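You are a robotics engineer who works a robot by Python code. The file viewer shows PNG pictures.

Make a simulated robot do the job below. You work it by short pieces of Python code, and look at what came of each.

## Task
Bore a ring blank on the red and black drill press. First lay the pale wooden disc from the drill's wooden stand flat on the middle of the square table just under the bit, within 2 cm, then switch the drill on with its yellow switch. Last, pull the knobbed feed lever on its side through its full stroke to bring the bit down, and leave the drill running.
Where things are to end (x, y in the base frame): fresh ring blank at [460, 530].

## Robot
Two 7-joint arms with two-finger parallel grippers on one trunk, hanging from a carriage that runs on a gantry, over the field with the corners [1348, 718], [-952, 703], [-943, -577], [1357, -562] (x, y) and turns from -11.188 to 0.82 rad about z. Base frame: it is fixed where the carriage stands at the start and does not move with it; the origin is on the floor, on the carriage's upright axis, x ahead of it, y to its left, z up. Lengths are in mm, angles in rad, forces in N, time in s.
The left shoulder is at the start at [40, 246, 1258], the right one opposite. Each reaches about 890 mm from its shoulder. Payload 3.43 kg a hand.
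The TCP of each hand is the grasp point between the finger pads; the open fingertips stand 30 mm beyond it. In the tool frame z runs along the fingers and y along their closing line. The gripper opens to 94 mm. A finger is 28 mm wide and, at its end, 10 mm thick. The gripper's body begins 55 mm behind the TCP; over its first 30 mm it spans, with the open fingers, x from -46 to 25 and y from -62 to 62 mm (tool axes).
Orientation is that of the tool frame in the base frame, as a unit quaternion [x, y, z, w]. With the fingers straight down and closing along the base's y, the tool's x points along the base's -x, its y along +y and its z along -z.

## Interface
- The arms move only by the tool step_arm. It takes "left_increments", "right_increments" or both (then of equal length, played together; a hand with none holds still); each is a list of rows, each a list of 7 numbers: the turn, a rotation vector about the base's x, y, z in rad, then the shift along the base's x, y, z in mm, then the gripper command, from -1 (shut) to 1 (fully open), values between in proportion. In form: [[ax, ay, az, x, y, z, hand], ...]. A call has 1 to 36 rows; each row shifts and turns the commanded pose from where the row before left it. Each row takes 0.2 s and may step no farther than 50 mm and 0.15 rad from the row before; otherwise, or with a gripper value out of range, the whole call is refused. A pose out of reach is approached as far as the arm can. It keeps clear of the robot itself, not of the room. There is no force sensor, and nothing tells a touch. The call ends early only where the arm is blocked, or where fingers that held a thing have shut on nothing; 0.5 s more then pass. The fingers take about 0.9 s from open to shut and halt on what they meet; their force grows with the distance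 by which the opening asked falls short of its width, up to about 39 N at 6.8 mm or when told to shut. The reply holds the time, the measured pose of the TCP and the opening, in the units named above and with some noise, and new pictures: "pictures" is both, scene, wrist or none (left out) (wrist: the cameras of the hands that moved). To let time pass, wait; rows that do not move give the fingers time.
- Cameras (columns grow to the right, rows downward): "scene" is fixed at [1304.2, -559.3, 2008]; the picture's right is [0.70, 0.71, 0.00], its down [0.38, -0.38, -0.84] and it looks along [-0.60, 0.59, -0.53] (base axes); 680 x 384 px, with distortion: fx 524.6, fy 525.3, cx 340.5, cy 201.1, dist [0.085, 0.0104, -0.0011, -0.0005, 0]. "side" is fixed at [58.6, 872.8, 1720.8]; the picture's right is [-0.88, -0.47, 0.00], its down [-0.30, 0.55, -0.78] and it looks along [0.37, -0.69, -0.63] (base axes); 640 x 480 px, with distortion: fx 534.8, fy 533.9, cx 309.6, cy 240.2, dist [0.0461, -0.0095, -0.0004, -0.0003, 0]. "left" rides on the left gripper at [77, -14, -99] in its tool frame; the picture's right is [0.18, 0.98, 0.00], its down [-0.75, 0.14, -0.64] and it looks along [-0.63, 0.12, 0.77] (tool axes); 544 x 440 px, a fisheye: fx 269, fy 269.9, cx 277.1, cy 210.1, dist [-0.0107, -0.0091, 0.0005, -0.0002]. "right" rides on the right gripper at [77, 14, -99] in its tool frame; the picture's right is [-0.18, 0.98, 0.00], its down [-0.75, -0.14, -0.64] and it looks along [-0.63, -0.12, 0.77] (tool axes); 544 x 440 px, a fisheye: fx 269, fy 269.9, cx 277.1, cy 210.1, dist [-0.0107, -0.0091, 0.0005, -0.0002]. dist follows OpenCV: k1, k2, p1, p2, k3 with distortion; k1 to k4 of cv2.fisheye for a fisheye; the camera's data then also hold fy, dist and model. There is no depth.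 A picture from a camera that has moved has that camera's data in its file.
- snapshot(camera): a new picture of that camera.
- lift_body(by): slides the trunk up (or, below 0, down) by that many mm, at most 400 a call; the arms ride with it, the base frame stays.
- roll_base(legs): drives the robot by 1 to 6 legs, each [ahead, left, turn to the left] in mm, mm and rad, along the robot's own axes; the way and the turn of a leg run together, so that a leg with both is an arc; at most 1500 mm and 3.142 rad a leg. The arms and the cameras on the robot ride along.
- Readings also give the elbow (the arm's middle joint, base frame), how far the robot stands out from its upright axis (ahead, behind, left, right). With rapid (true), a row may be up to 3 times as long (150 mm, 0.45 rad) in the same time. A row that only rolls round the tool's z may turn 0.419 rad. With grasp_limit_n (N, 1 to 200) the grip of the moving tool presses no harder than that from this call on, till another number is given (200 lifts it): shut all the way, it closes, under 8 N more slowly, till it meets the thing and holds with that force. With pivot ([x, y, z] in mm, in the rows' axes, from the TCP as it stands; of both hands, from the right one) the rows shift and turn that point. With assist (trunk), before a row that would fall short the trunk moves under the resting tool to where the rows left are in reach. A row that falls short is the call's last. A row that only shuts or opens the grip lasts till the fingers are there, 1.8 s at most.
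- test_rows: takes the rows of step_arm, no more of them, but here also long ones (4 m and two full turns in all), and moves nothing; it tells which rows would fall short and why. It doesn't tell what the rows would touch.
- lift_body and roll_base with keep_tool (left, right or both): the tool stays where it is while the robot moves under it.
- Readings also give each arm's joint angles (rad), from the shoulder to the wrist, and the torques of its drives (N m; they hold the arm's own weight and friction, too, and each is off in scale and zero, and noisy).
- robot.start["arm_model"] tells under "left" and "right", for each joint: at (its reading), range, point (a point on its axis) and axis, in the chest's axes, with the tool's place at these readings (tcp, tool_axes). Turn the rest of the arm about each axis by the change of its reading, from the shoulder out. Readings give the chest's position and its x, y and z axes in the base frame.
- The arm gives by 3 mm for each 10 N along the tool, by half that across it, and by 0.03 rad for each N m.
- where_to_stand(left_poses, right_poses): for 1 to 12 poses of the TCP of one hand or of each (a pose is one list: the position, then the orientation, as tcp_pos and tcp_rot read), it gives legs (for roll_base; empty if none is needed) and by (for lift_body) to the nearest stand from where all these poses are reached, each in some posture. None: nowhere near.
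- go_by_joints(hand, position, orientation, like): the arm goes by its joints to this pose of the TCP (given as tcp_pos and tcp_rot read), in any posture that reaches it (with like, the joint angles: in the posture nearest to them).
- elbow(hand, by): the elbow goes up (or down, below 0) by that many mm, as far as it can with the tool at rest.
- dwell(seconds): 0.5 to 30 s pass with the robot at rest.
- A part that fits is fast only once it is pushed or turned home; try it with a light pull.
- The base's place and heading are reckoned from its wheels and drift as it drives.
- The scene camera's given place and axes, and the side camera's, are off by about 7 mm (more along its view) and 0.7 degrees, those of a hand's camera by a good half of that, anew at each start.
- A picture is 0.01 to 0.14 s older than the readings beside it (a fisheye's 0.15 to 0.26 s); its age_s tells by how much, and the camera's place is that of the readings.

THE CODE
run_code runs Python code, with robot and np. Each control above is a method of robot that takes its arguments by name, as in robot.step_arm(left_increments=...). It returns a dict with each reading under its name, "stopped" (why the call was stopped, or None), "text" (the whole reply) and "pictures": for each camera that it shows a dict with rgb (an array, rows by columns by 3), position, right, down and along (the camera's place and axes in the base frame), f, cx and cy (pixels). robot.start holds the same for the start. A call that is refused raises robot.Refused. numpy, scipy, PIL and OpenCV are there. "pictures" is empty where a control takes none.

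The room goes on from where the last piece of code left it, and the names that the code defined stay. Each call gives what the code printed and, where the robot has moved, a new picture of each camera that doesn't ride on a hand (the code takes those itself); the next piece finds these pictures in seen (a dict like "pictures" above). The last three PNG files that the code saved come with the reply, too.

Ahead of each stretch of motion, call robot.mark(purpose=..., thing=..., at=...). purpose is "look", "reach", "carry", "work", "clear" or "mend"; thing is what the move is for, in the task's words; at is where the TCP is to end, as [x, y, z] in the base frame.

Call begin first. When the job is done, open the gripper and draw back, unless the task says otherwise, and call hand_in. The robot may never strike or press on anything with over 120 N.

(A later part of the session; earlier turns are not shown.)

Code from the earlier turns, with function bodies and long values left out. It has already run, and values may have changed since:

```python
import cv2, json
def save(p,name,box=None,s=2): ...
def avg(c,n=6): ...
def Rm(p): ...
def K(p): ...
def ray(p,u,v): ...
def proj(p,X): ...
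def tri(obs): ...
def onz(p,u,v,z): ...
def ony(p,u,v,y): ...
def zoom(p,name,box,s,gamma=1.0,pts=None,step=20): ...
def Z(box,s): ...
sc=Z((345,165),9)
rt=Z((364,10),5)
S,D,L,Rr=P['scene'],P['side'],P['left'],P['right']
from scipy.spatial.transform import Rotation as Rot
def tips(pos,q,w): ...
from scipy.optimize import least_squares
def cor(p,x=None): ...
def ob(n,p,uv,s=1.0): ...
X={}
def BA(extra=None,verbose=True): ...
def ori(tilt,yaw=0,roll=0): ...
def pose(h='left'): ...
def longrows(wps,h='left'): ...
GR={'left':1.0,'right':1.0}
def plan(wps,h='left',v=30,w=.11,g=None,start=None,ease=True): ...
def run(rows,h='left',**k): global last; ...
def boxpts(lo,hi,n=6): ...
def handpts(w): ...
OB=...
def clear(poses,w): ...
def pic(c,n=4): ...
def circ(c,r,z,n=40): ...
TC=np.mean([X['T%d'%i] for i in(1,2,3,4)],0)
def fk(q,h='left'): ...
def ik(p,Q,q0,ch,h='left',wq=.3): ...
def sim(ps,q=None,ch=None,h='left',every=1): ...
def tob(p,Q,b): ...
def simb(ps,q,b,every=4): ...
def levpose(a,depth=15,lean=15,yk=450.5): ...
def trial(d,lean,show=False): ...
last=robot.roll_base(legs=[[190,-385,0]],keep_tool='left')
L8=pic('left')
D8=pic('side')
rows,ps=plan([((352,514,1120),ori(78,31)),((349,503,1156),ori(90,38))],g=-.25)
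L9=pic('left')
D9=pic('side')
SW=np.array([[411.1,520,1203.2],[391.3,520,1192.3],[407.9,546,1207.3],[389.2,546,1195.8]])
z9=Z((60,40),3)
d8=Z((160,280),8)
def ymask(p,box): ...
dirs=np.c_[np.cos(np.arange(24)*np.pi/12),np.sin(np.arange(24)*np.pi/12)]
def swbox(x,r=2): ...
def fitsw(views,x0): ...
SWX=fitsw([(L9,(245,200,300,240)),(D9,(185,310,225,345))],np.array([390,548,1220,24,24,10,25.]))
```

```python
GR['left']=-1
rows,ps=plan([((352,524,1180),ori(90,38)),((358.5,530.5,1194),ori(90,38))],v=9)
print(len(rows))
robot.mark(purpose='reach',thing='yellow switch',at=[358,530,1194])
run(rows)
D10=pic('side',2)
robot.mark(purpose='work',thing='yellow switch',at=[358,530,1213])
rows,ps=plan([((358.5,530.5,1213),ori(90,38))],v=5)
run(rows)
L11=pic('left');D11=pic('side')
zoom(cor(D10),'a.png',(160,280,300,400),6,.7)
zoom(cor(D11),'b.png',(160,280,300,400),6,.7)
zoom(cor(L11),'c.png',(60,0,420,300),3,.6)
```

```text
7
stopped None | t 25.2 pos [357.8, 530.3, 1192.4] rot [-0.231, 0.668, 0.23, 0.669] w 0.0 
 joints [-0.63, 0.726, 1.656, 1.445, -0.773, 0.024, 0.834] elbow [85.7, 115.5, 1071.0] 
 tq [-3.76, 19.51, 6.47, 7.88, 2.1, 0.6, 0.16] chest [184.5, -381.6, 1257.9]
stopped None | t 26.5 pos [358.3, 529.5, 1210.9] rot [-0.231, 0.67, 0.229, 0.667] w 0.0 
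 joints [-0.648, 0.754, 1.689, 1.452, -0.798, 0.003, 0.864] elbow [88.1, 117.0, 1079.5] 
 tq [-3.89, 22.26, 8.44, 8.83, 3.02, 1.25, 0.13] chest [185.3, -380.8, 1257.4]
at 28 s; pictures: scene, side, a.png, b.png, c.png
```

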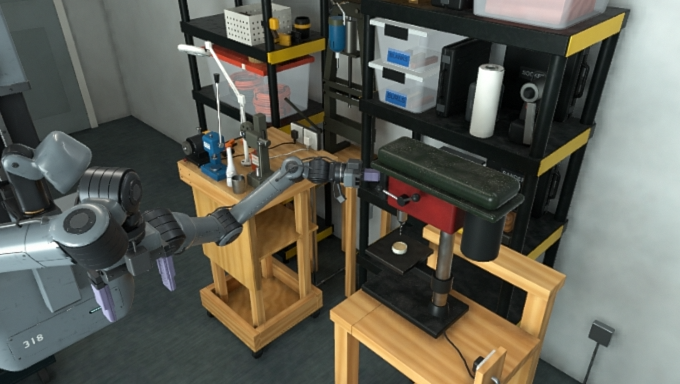

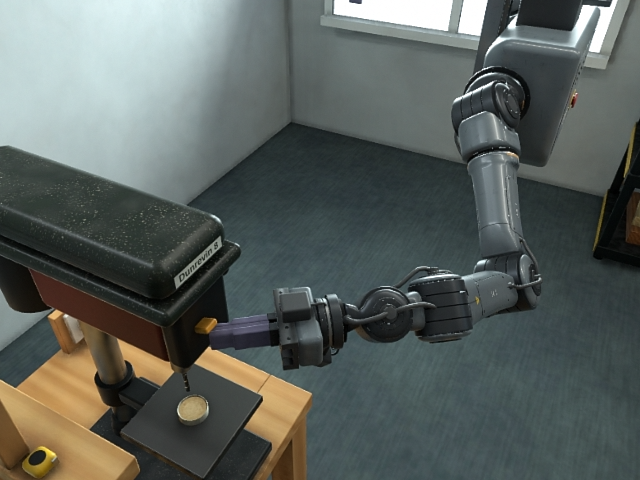

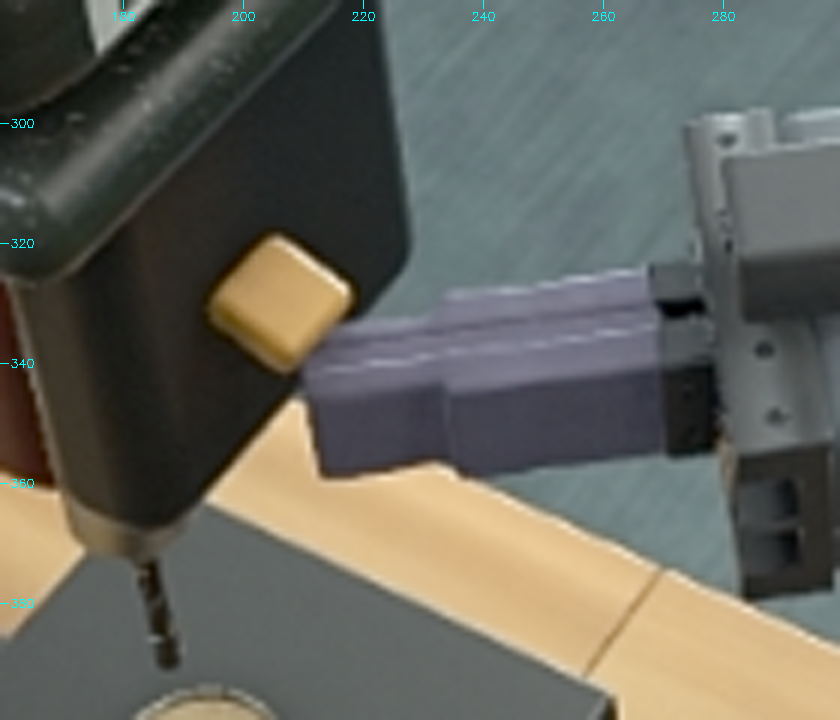

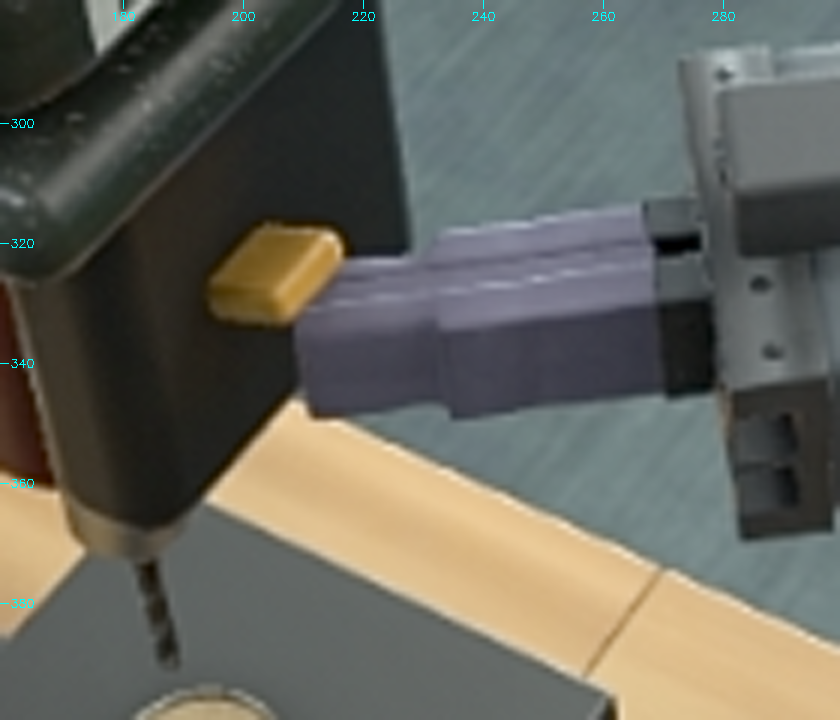

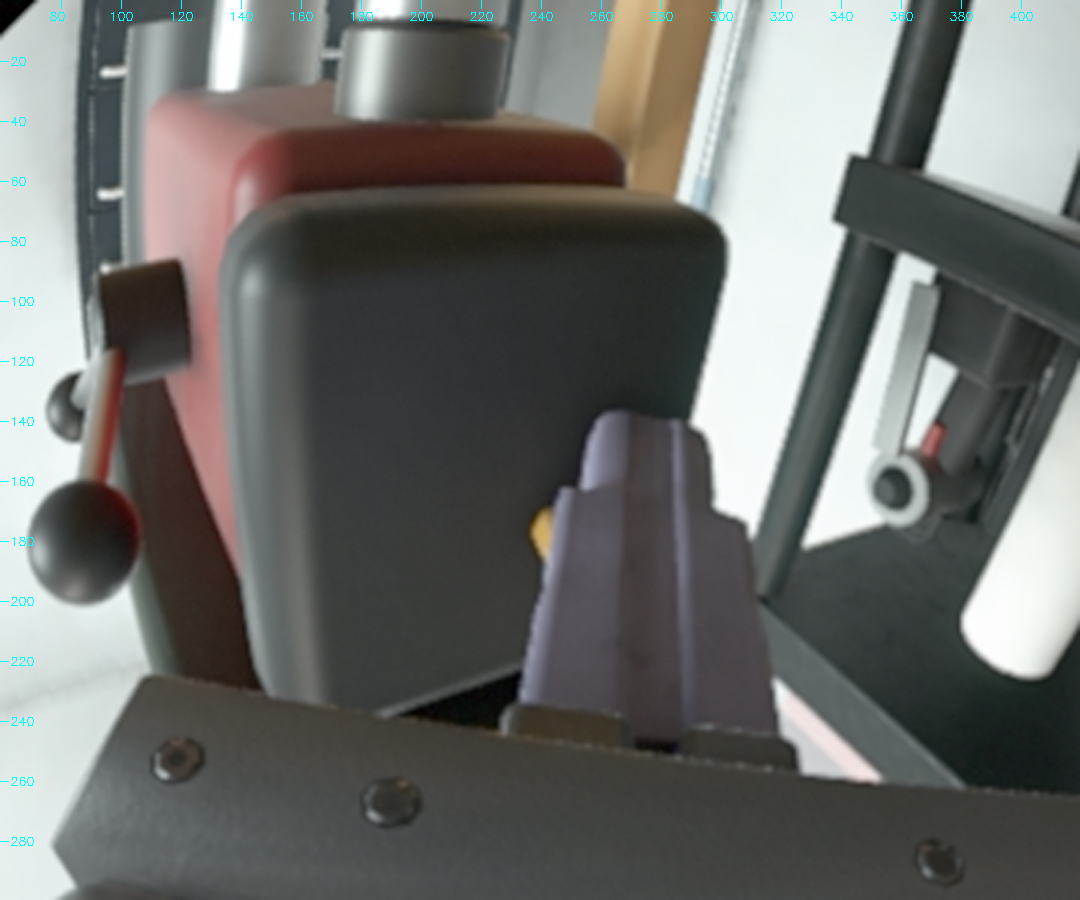

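```python
def swang(p):
    s=(ymask(p,(188,308,222,343))@dirs.T).max(0);pc=cor(p)
    def f(v):
        x=SWX.copy();x[0],x[2],x[6]=v
        return (proj(pc,swbox(x))@dirs.T).max(0)+2*p['f']/np.linalg.norm(x[:3]-p['position'])-s
    return least_squares(f,[386,1225,0.]).x.round(1)
print(swang(D9),swang(D11))
fr=[robot.snapshot(camera='side')['pictures']['side']['rgb'][362:398,172:200] for i in range(6)]
save(np.hstack(fr+[D9['rgb'][362:398,172:200]]),'a.png',None,6)
z11=Z((60,0),3)
K1=tri([(cor(L11),*z11(84,541)),(cor(L9),*z9(234,550)),(cor(S),*sc(310,212)),(cor(Rr),*rt(828,530))]);print(K1)
print('knob r',np.linalg.norm(np.cross(ray(cor(L11),*z11(29,541))[1],ray(cor(L11),*z11(140,541))[1]))*np.linalg.norm(K1[0]-L11['position'])/2)
print('hub',tri([(cor(L11),*z11(98,330)),(cor(L9),*z9(207,352)),(cor(S),*sc(508,328)),(cor(Rr),*rt(775,688))]))
HUB=np.array([507.2,465,1207.8]);RK=74.3;A0=164.3
OB['head']=((397,483,1160),(680,583,1275));OB['k1']=((425,440,1217),(447,462,1239))
rows,ps=plan([((343,512,1207),ori(90,40)),((338,462,1215),ori(90,48,28)),((365,405,1228),ori(88,62,78)),levpose(A0,62,20)],g=0.0,w=.125)
print(len(rows),clear(ps[:4],15),clear(ps[4:],47));q=sim(ps,every=3)
sim([levpose(a,15,20) for a in np.arange(A0,A0+181,15)],q,every=3)
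print(robot.test_rows(left_increments=rows)['text'])
print(robot.test_rows(left_increments=longrows(ps[3::4]+[ps[-1]]+[levpose(a,15,20) for a in np.arange(A0,A0+181,15)]))['text'])
```

```text
[ 387.3 1218.4   23.1] [ 386.5 1228.   -20.9]
(array([ 435.8,  452.1, 1227. ]), [0.8, 1.3, 1.1, 1.5])
knob r 12.210635989923224
hub (array([ 507.2,  464.3, 1208.7]), [1.2, 2.1, 1.8, 1.0])
17 {'table': 160, 'base': 298, 'stand': 316, 'chuck': 66, 'bit': 145, 'head': 13, 'cover': 46, 'k1': 50} {'table': 184, 'base': 312, 'stand': 327, 'chuck': 81, 'bit': 152, 'head': 23, 'cover': 25, 'k1': 22}
[ 346.  518. 1208.] [-0.64  0.7   1.7   1.53 -0.8  -0.02  0.88] err 0.0 elbow [  79.  108. 1068.]
[ 338.  476. 1212.] [-0.68  0.57  1.67  1.79 -0.7  -0.18  0.67] err 0.0 elbow [  53.   73. 1051.]
[ 340.  446. 1218.] [-0.76  0.5   1.64  1.97 -0.6  -0.34  0.42] err 0.0 elbow [  30.   56. 1054.]
[ 350.  421. 1224.] [-0.84  0.49  1.58  2.11 -0.5  -0.54  0.14] err 0.0 elbow [  13.   52. 1068.]
[ 368.  403. 1229.] [-0.92  0.52  1.5   2.2  -0.34 -0.75 -0.19] err 0.0 elbow [   5.   61. 1088.]
[ 407.  393. 1233.] [-1.06  0.69  1.44  2.21 -0.27 -1.04 -0.41] err 0.0 elbow [  17.  106. 1136.]
[ 415.  392. 1234.] [-1.09  0.73  1.44  2.21 -0.25 -1.08 -0.44] err 0.0 elbow [  22.  115. 1147.]
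[ 431.  436. 1229.] [-1.12  0.82  1.41  2.05 -0.17 -1.01 -0.47] err 0.0 elbow [  40.  134. 1161.]
[ 438.  436. 1169.] [-0.92  0.81  0.86  1.93  0.83 -0.73 -0.4 ] err 0.0 elbow [  66.  128. 1111.]
[ 486.  436. 1131.] [-0.29  0.77  0.41  1.63  1.19 -0.45 -0.04] err 0.0 elbow [ 185.  111. 1025.]
[ 546.  436. 1139.] [ 0.31  0.62  0.28  1.3   1.29 -0.21  0.44] err 0.0 elbow [ 337.   69. 1009.]
[ 584.  436. 1186.] [ 0.76  0.51  0.35  1.11  1.33 -0.11  0.93] err 0.0 elbow [ 447.   40. 1067.]
every row is in reach
every row is in reach
at 32 s; pictures: scene, side, a.png
```

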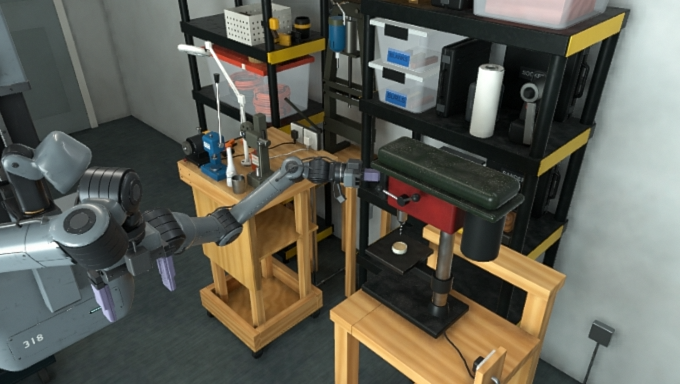

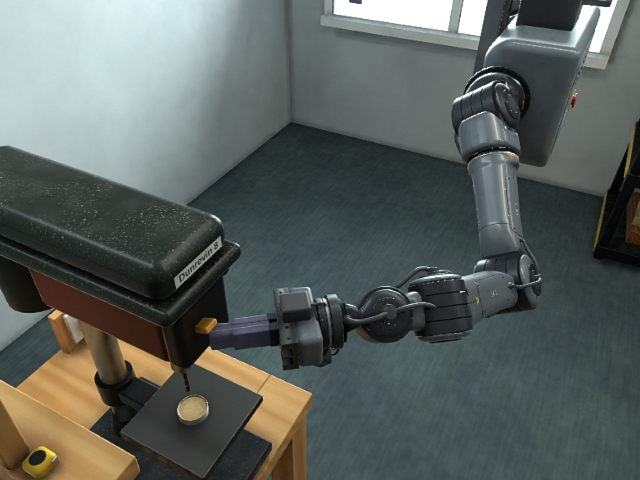

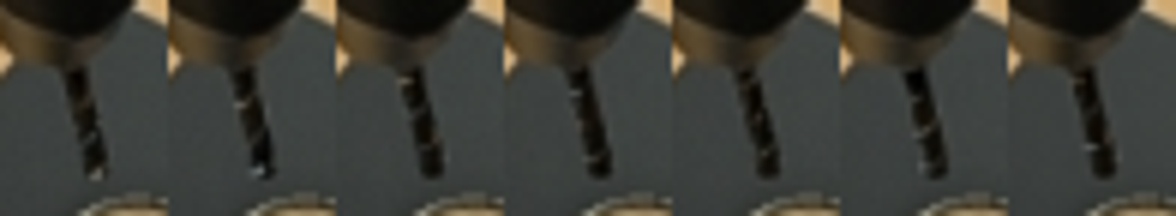

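```python
print('rim corner',tri([(cor(S),371.8,163.5),(cor(D),240,247)]))
YK=452
rows,ps=plan([((343,512,1207),ori(90,40)),((338,462,1215),ori(90,48,28)),((365,405,1228),ori(88,62,78)),levpose(A0,60,20,YK)],w=.125)
for i,r in enumerate(rows): r[6]=float(np.interp(i,[3,11],[-1,-.08]))
robot.mark(purpose='reach',thing='knobbed feed lever',at=[float(v) for v in levpose(A0,15,20,YK)[0].round()])
run(rows)
L12=pic('left',2);D12=pic('side',2);S12=pic('scene',2)
print(swang(D12))
zoom(cor(L12),'a.png',(120,0,480,300),3,.55,[K1[0],HUB])
zoom(cor(S12),'b.png',(320,150,460,285),7,.6,[K1[0],HUB])
```

```text
rim corner (array([ 391.6,  461.4, 1288.3]), [2.6, 2.6])
stopped None | t 35.8 pos [415.6, 396.9, 1236.2] rot [0.222, 0.705, 0.673, 0.029] w 42.8 
 joints [-0.827, 0.686, 1.375, 2.194, -0.267, -1.079, -0.661] elbow [51.4, 102.8, 1088.6] 
 tq [-2.61, 12.0, 8.22, 3.82, 1.93, 0.45, 0.18] chest [185.4, -380.3, 1257.4]
[ 386.2 1228.   -20. ]
at 37 s; pictures: scene, side, a.png, b.png
```

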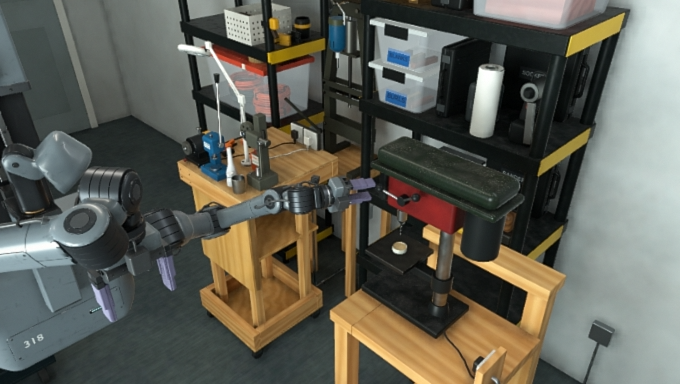

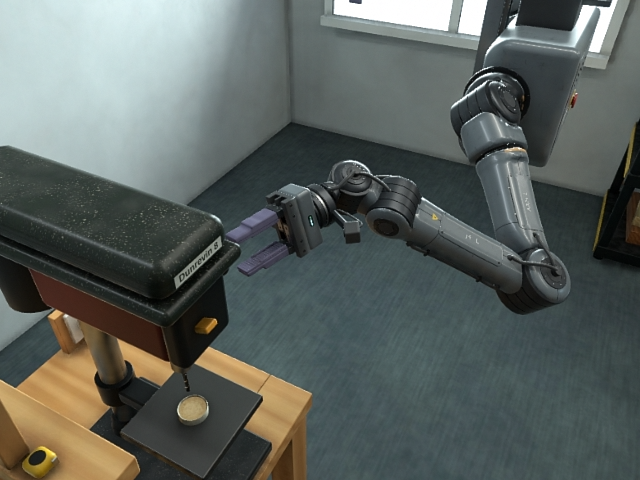

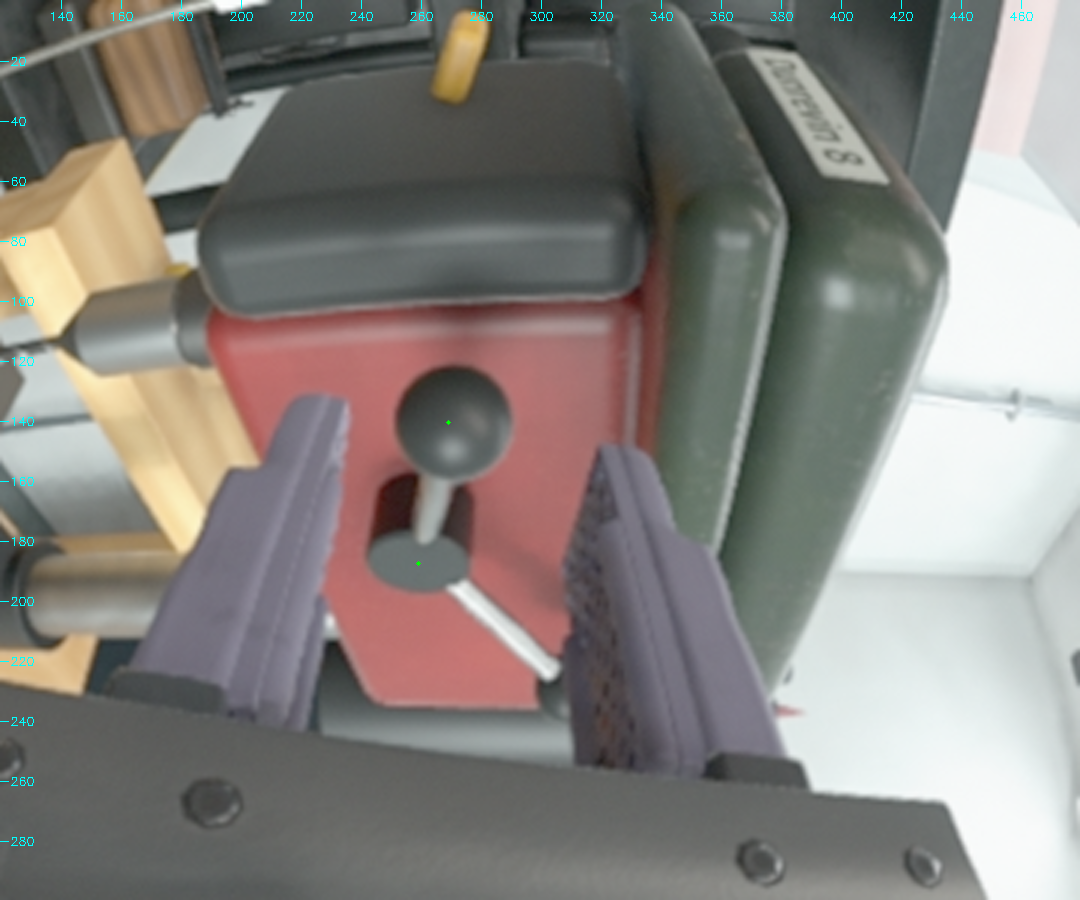

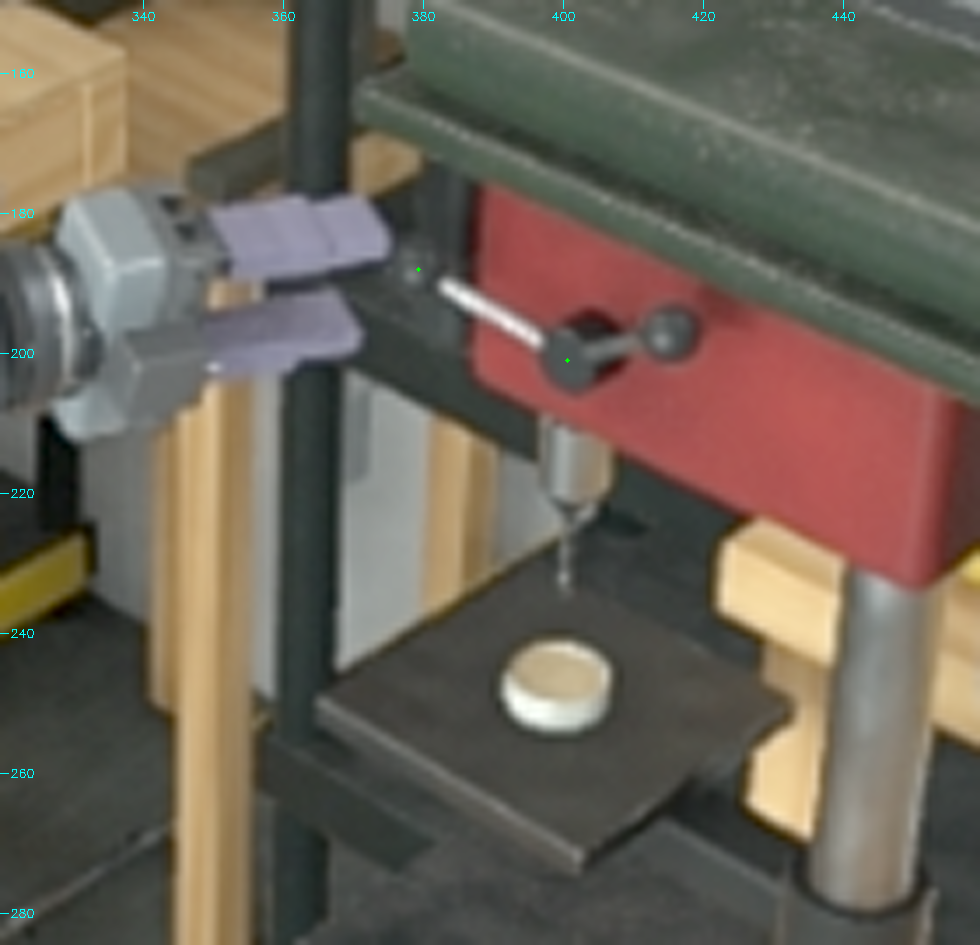

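```python
HUB=np.array([507.2,465,1208.0]);RK=74.2;A0=164.4
rows,ps=plan([levpose(A0,13,20,YK)],v=16)
run(rows+[[0,0,0,0,0,0,-1]],grasp_limit_n=200)
print(levpose(A0,13,20,YK)[0],(levpose(A0,13,20,YK)[1]*pose()[1].inv()).as_rotvec())
L13=pic('left',2);D13=pic('side',2);S13=pic('scene',2)
zoom(cor(L13),'a.png',(60,0,420,300),3,.55,[K1[0],HUB])
```

```text
stopped None | t 41.0 pos [430.9, 439.6, 1229.1] rot [0.213, 0.707, 0.674, 0.027] w 25.5 
 joints [-0.785, 0.759, 1.3, 2.035, -0.129, -1.018, -0.768] elbow [77.1, 118.4, 1091.7] 
 tq [-1.7, 13.92, 8.58, 4.81, 1.9, 0.51, 0.07] chest [185.4, -380.3, 1257.3]
[ 431.45086455  439.78399593 1229.14953863] [-0.00038258  0.00434822 -0.00487775]
at 42 s; pictures: scene, side, a.png
```

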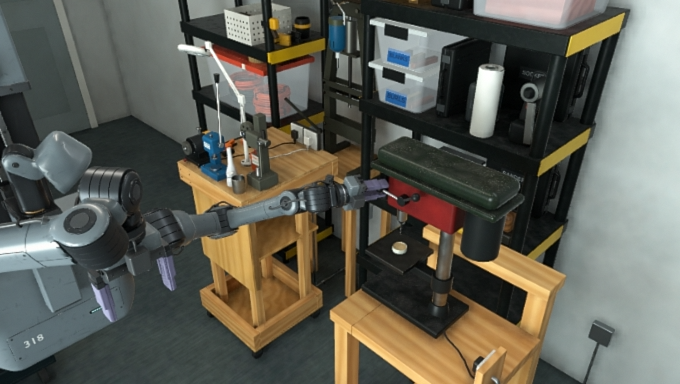

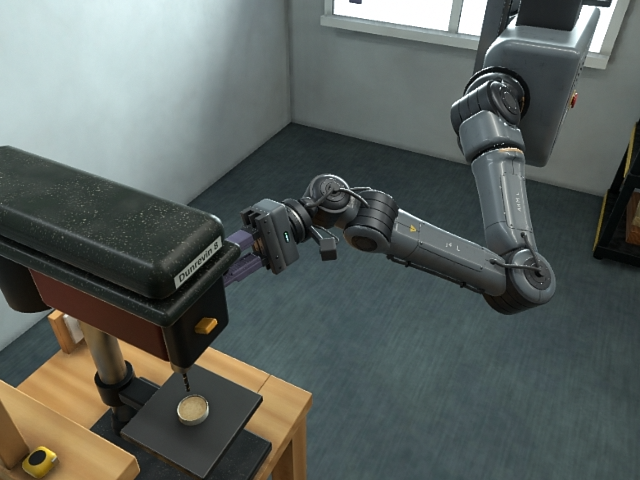

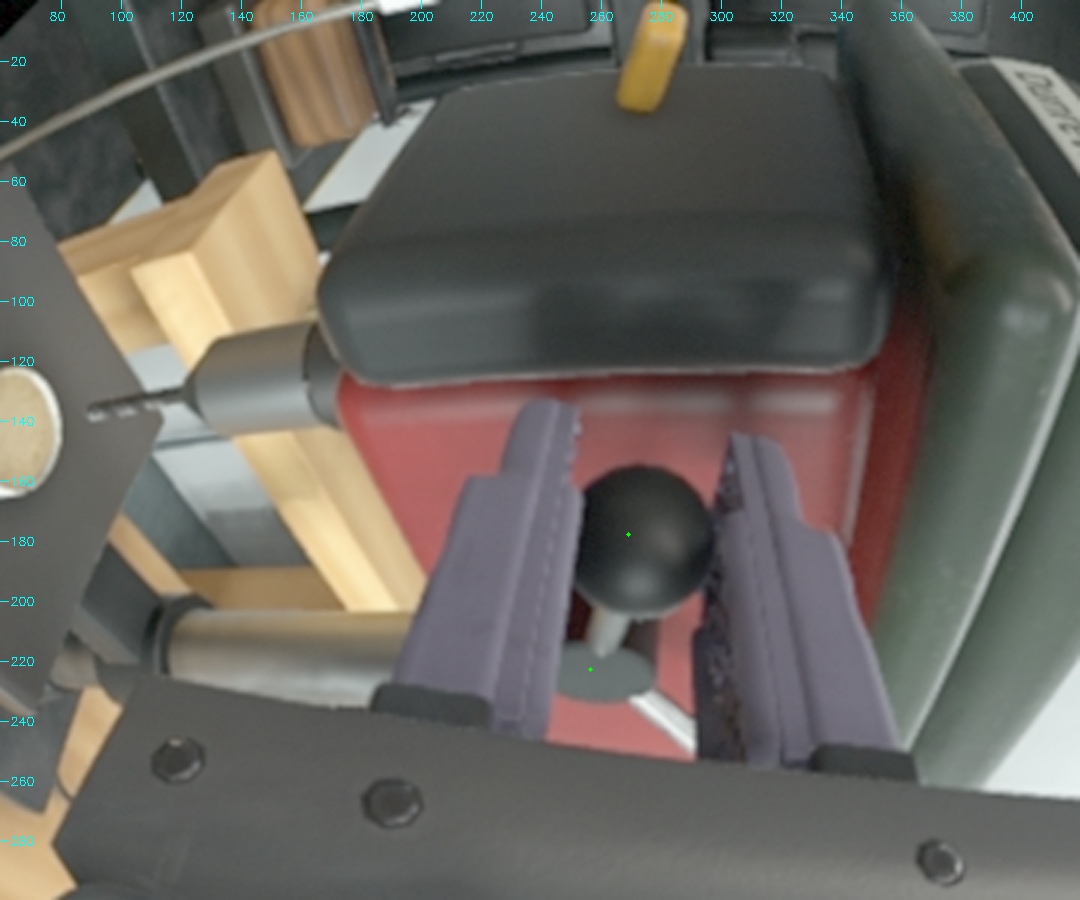

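```python
HUB=np.array([507.4,465,1209.5])
PG,QG=pose();ANG=0.
def arcpose(a):
    T=Rot.from_rotvec([0,-np.radians(a),0]);return HUB+T.apply(PG-HUB),T*QG
def arc(to,step=6):
    global ANG
    n=max(1,int(np.ceil(abs(to-ANG)/step)));rows=[]
    A=np.linspace(ANG,to,n+1)
    for a,b in zip(A[:-1],A[1:]):
        rows.append([0,float(-np.radians(b-a)),0,*[float(v) for v in arcpose(b)[0]-arcpose(a)[0]],-1])
    run(rows);ANG=to
    p,Q=pose();k=p+Q.apply([0,0,13])-HUB;k0=PG+QG.apply([0,0,13])-HUB
    print('cmd',to,'knob angle',round((np.degrees(np.arctan2(k[2],k[0])-np.arctan2(k0[2],k0[0]))+20)%360-20,1),'r',np.hypot(k[0],k[2]).round(1),'err',(p-arcpose(to)[0]).round(1),(Q*arcpose(to)[1].inv()).as_rotvec().round(3))
def look():
    global Ln,Dn,Sn
    Ln=pic('left',1);Dn=pic('side',1);Sn=pic('scene',2)
    ax=[[461.5,532.7,z] for z in (1026,1006,985)]
    zoom(cor(Ln),'a.png',(20,0,480,300),2.4,.55,[HUB])
    zoom(cor(Dn),'b.png',(150,310,250,440),7,.7,ax)
    zoom(cor(Sn),'c.png',(340,160,460,285),8,.6,ax)
robot.mark(purpose='work',thing='knobbed feed lever',at=[float(v) for v in arcpose(100)[0].round()])
arc(55);look()
```

```text
stopped None | t 44.6 pos [447.1, 439.2, 1158.9] rot [-0.124, 0.609, 0.7, 0.351] w 25.5 
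 joints [-0.511, 0.632, 0.789, 1.88, 0.759, -0.536, -0.531] elbow [116.9, 82.6, 1018.6] 
 tq [1.77, 15.57, 5.23, 7.73, -0.38, 0.87, 0.11] chest [186.4, -380.9, 1257.4]
cmd 55 knob angle 54.2 r 74.3 err [-0.4 -0.4  0.8] [ 0.011 -0.006  0.005]
at 45 s; pictures: scene, side, a.png, b.png, c.png
```

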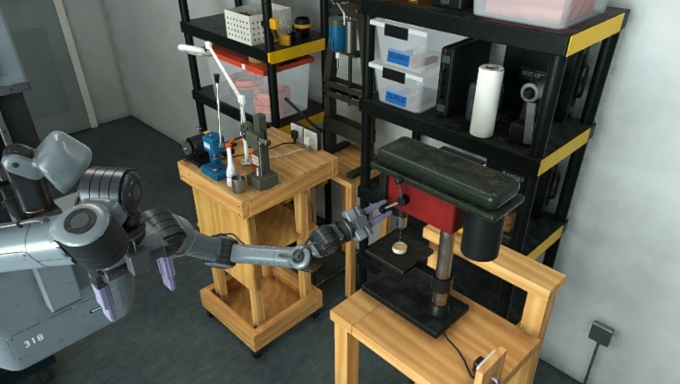

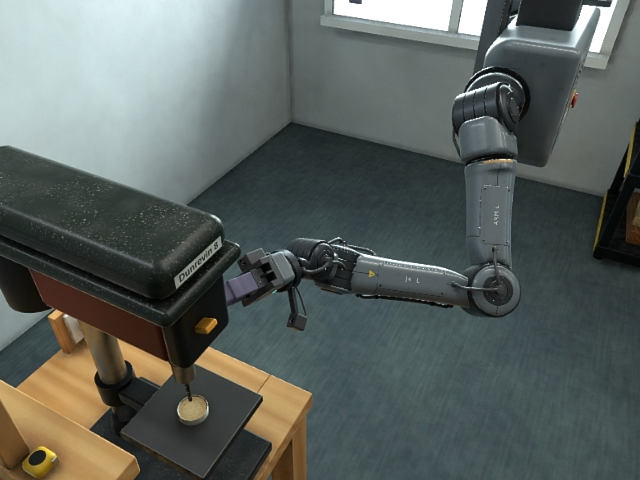

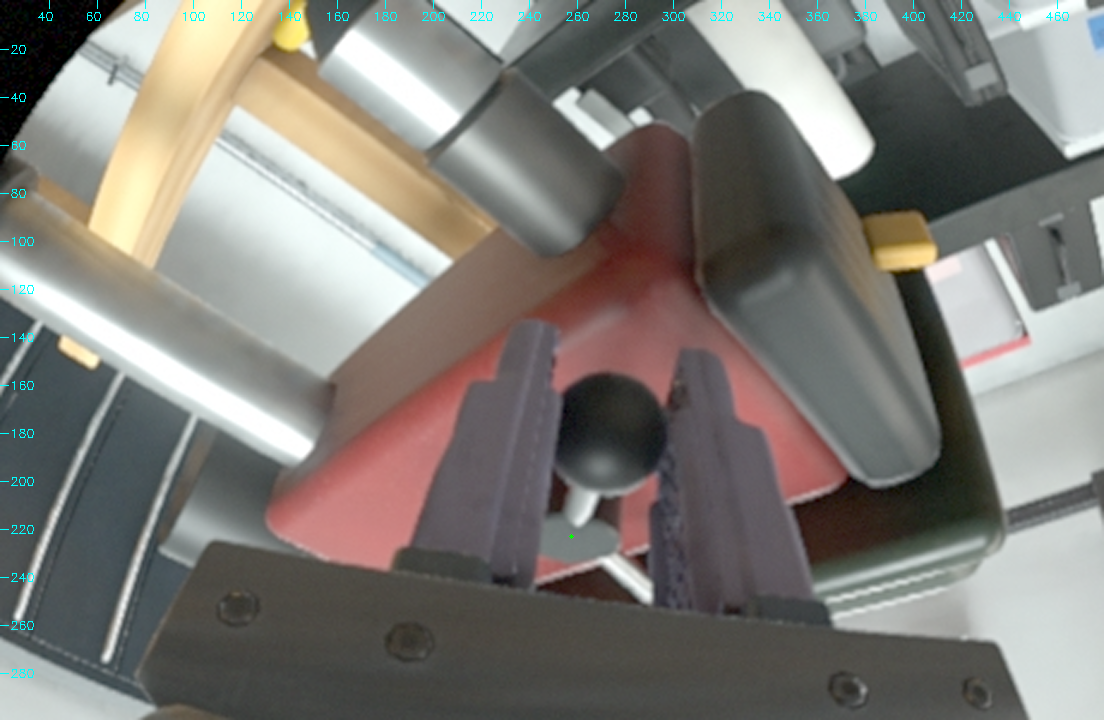

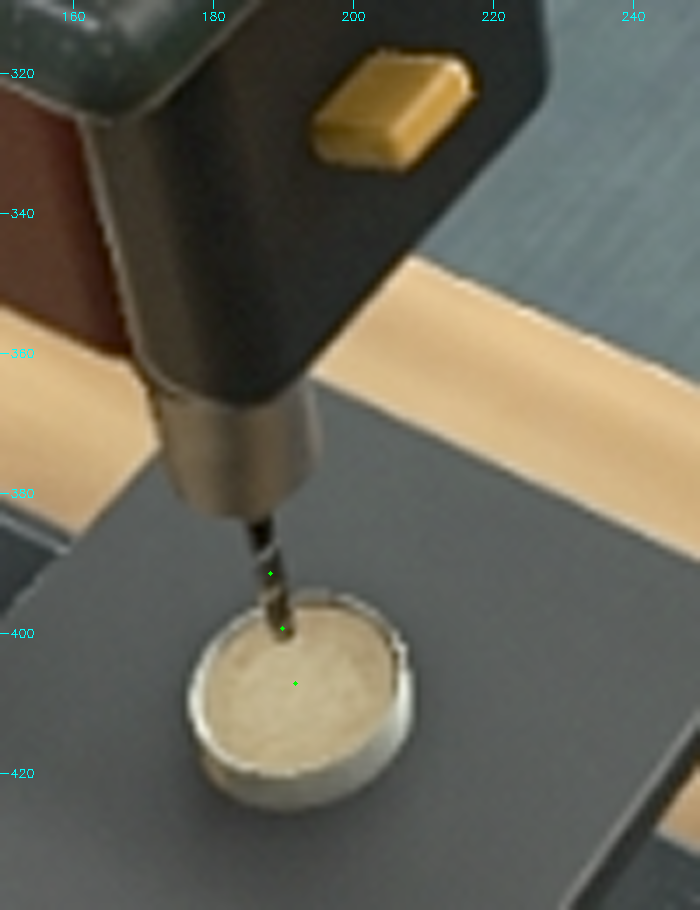

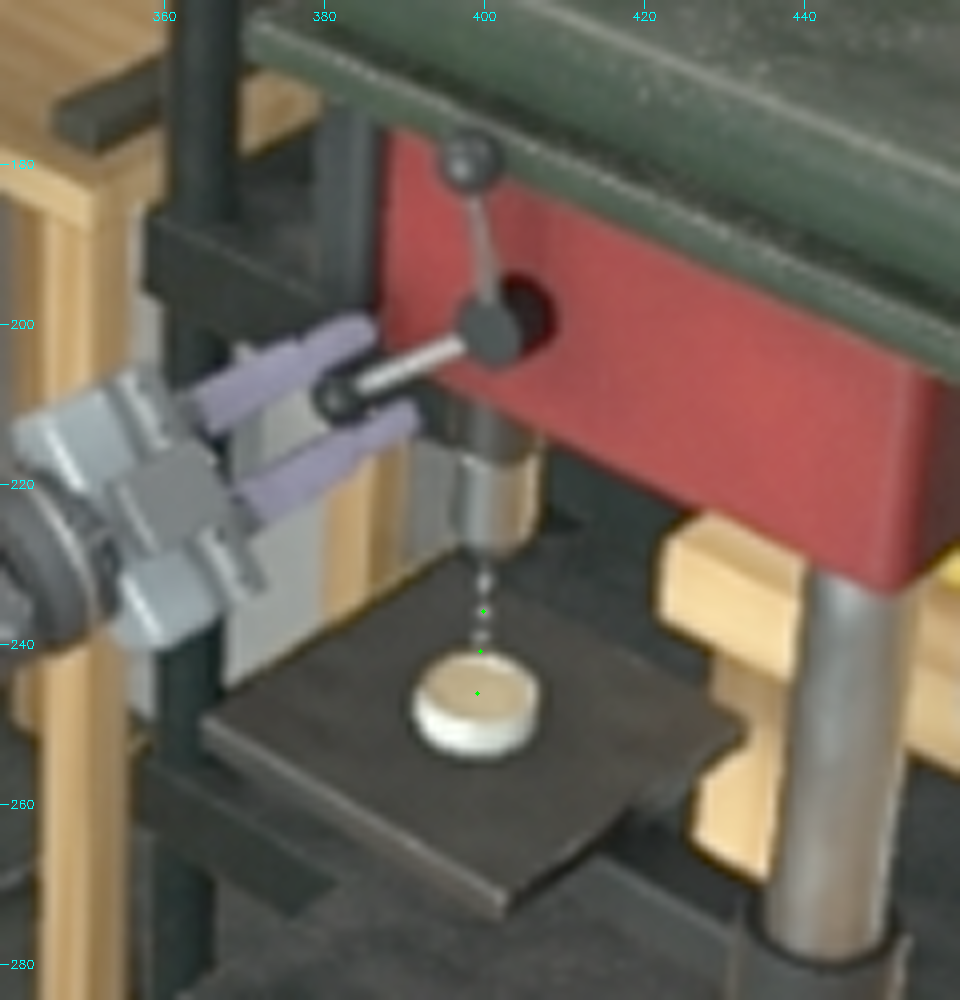

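```python
def kang():
    p,Q=pose();k=p+Q.apply([0,0,13])-HUB;k0=PG+QG.apply([0,0,13])-HUB
    return (np.degrees(np.arctan2(k[2],k[0])-np.arctan2(k0[2],k0[0]))+20)%360-20
for a in (64,73,81,87,92):
    arc(a,4.5)
    if last['stopped'] or a-kang()>2.0: break
look()
```

```text
stopped None | t 48.0 pos [454.9, 440.3, 1151.0] rot [-0.18, 0.579, 0.688, 0.398] w 25.5 
 joints [-0.41, 0.609, 0.728, 1.826, 0.82, -0.454, -0.457] elbow [142.1, 76.6, 1005.1] 
 tq [2.31, 16.06, 3.76, 7.4, -0.44, 0.56, 0.1] chest [186.7, -380.9, 1257.4]
cmd 64 knob angle 62.2 r 74.2 err [-1.3  0.7  1.7] [ 0.01  -0.009  0.008]
stopped None | t 48.8 pos [465.7, 440.2, 1143.0] rot [-0.234, 0.545, 0.672, 0.443] w 25.5 
 joints [-0.304, 0.588, 0.674, 1.768, 0.873, -0.379, -0.375] elbow [167.0, 67.5, 992.8] 
 tq [2.98, 15.52, 2.9, 7.1, -0.9, 0.18, 0.0] chest [186.7, -381.1, 1257.4]
cmd 73 knob angle 72.1 r 74.1 err [-0.6  0.6  0.9] [ 0.01  -0.011  0.01 ]
stopped None | t 49.8 pos [475.7, 439.1, 1138.2] rot [-0.28, 0.513, 0.654, 0.481] w 25.5 
 joints [-0.22, 0.578, 0.627, 1.714, 0.923, -0.323, -0.291] elbow [193.7, 67.3, 983.3] 
 tq [4.46, 16.5, 2.81, 8.99, -0.86, 0.73, -0.06] chest [186.5, -380.8, 1256.9]
cmd 81 knob angle 80.2 r 73.6 err [-0.4 -0.5  1.2] [ 0.009 -0.012  0.01 ]
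stopped None | t 50.7 pos [482.5, 440.0, 1135.1] rot [-0.314, 0.489, 0.639, 0.504] w 25.5 
 joints [-0.15, 0.564, 0.602, 1.677, 0.946, -0.284, -0.237] elbow [210.6, 62.4, 977.5] 
 tq [6.18, 17.21, 1.47, 7.98, -1.35, 0.78, 0.06] chest [186.4, -380.9, 1256.9]
cmd 87 knob angle 85.6 r 74.1 err [-1.3  0.4  1. ] [ 0.004 -0.007  0.014]
stopped None | t 51.5 pos [488.1, 439.7, 1134.1] rot [-0.341, 0.466, 0.624, 0.527] w 25.5 
 joints [-0.089, 0.548, 0.585, 1.641, 0.965, -0.244, -0.185] elbow [229.4, 55.2, 978.9] 
 tq [7.22, 16.97, 0.93, 9.3, -1.2, 1.06, -0.02] chest [186.5, -380.8, 1256.9]
cmd 92 knob angle 89.8 r 73.4 err [-2.4  0.1  1.7] [ 0.005 -0.009  0.011]
at 52 s; pictures: scene, side, a.png, b.png, c.png
```

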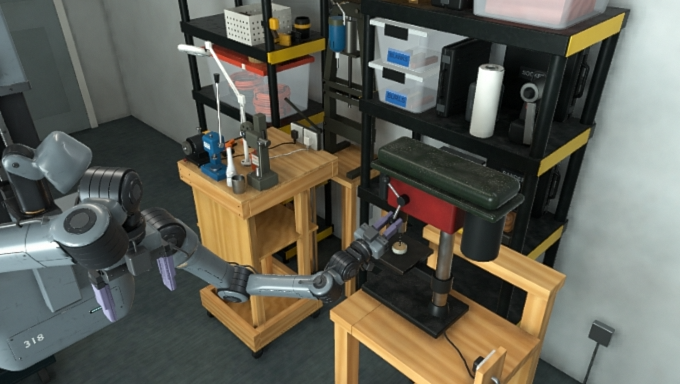

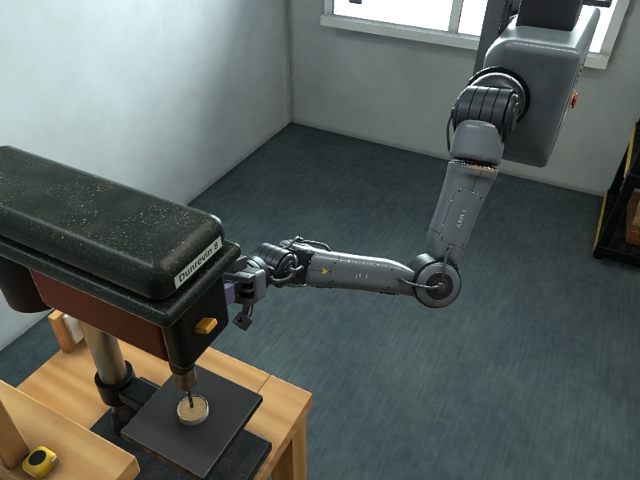

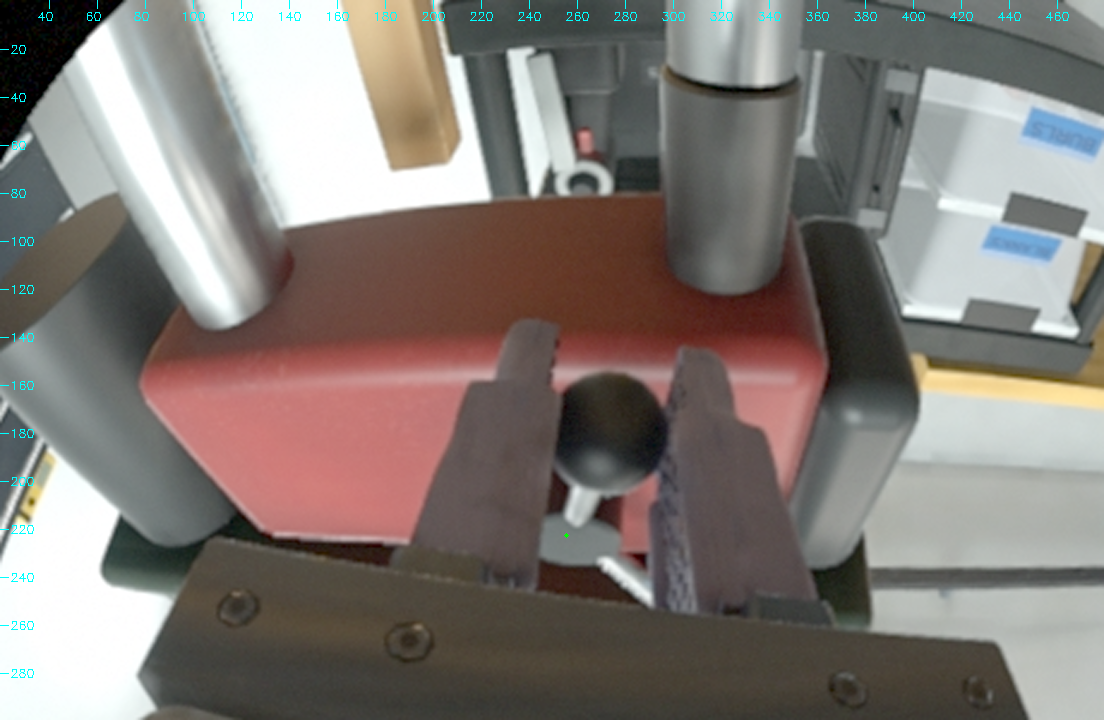

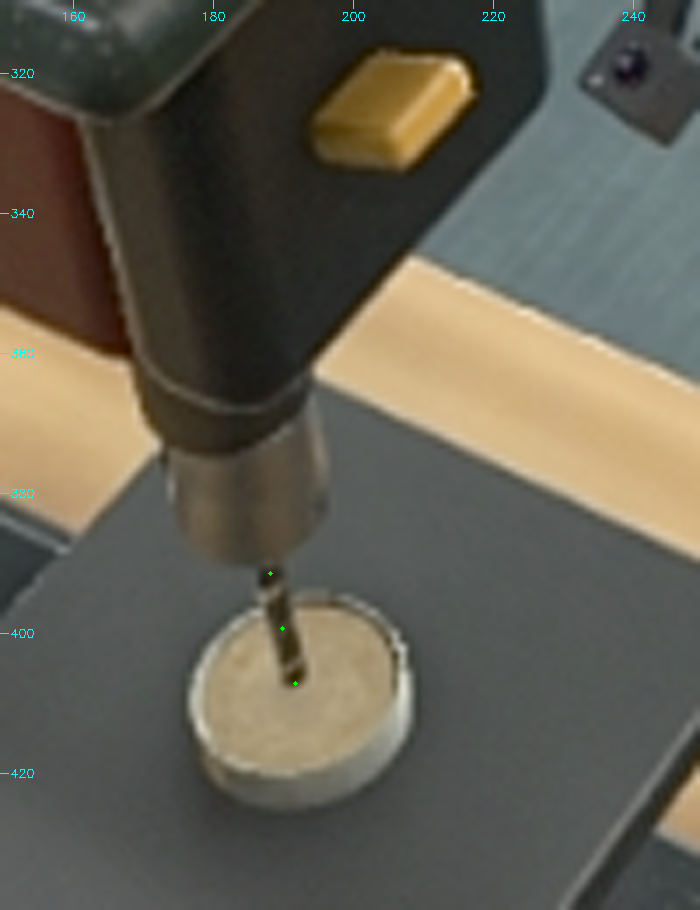

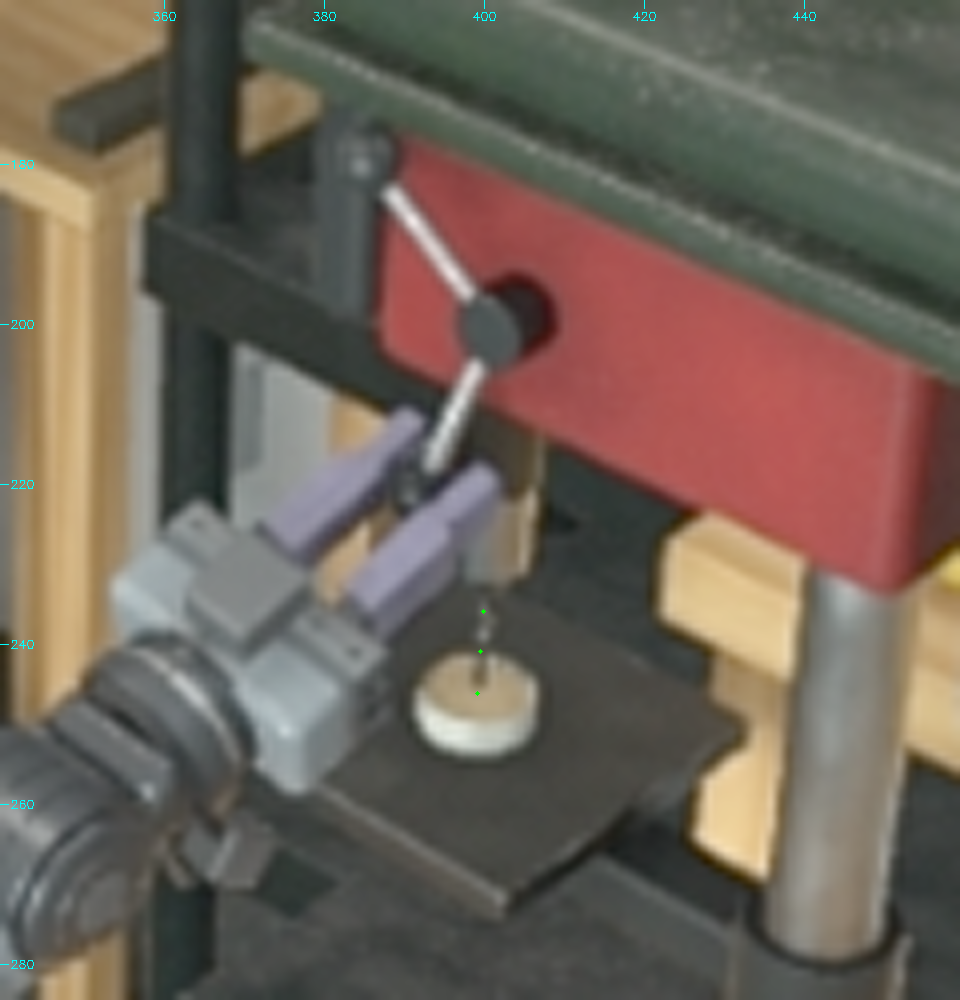

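```python
for a in (96,100,104,108,112,116,120):
    arc(a,4)
    if last['stopped'] or a-kang()>3.6: break
look()
```

```text
stopped None | t 54.7 pos [493.7, 440.7, 1132.1] rot [-0.363, 0.447, 0.612, 0.543] w 25.5 
 joints [-0.04, 0.538, 0.574, 1.613, 0.977, -0.213, -0.141] elbow [243.7, 55.4, 972.9] 
 tq [7.49, 16.41, 0.88, 9.78, -1.46, 0.93, -0.13] chest [186.4, -380.9, 1256.9]
cmd 96 knob angle 94.1 r 74.2 err [-2.2  1.1  0.7] [ 0.004 -0.01   0.012]
stopped None | t 55.2 pos [499.9, 440.8, 1131.4] rot [-0.382, 0.429, 0.599, 0.558] w 25.5 
 joints [0.005, 0.527, 0.565, 1.587, 0.988, -0.19, -0.103] elbow [254.2, 46.8, 976.5] 
 tq [7.44, 16.3, 0.63, 9.43, -1.52, 0.79, -0.08] chest [186.8, -381.2, 1256.9]
cmd 100 knob angle 98.7 r 74.0 err [-1.5  1.2  0.6] [ 0.004 -0.006  0.01 ]
stopped None | t 55.9 pos [504.2, 440.9, 1131.5] rot [-0.403, 0.408, 0.586, 0.572] w 25.5 
 joints [0.054, 0.515, 0.557, 1.557, 1.0, -0.161, -0.058] elbow [269.7, 47.7, 971.2] 
 tq [8.76, 16.56, 0.26, 9.64, -1.52, 1.06, -0.09] chest [186.5, -380.9, 1256.9]
cmd 104 knob angle 101.8 r 73.6 err [-2.7  1.3  1. ] [ 0.005 -0.006  0.013]
stopped None | t 56.5 pos [505.8, 440.3, 1131.3] rot [-0.42, 0.392, 0.576, 0.582] w 25.3 
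 joints [0.096, 0.506, 0.553, 1.536, 1.012, -0.141, -0.03] elbow [281.4, 44.9, 970.7] 
 tq [10.76, 14.81, -3.13, 9.49, -3.48, 0.64, 0.49] chest [184.6, -381.6, 1256.2]
cmd 108 knob angle 102.8 r 73.8 err [-6.6  0.7  0.6] [0.003 0.009 0.017]
at 57 s; pictures: scene, side, a.png, b.png, c.png
```

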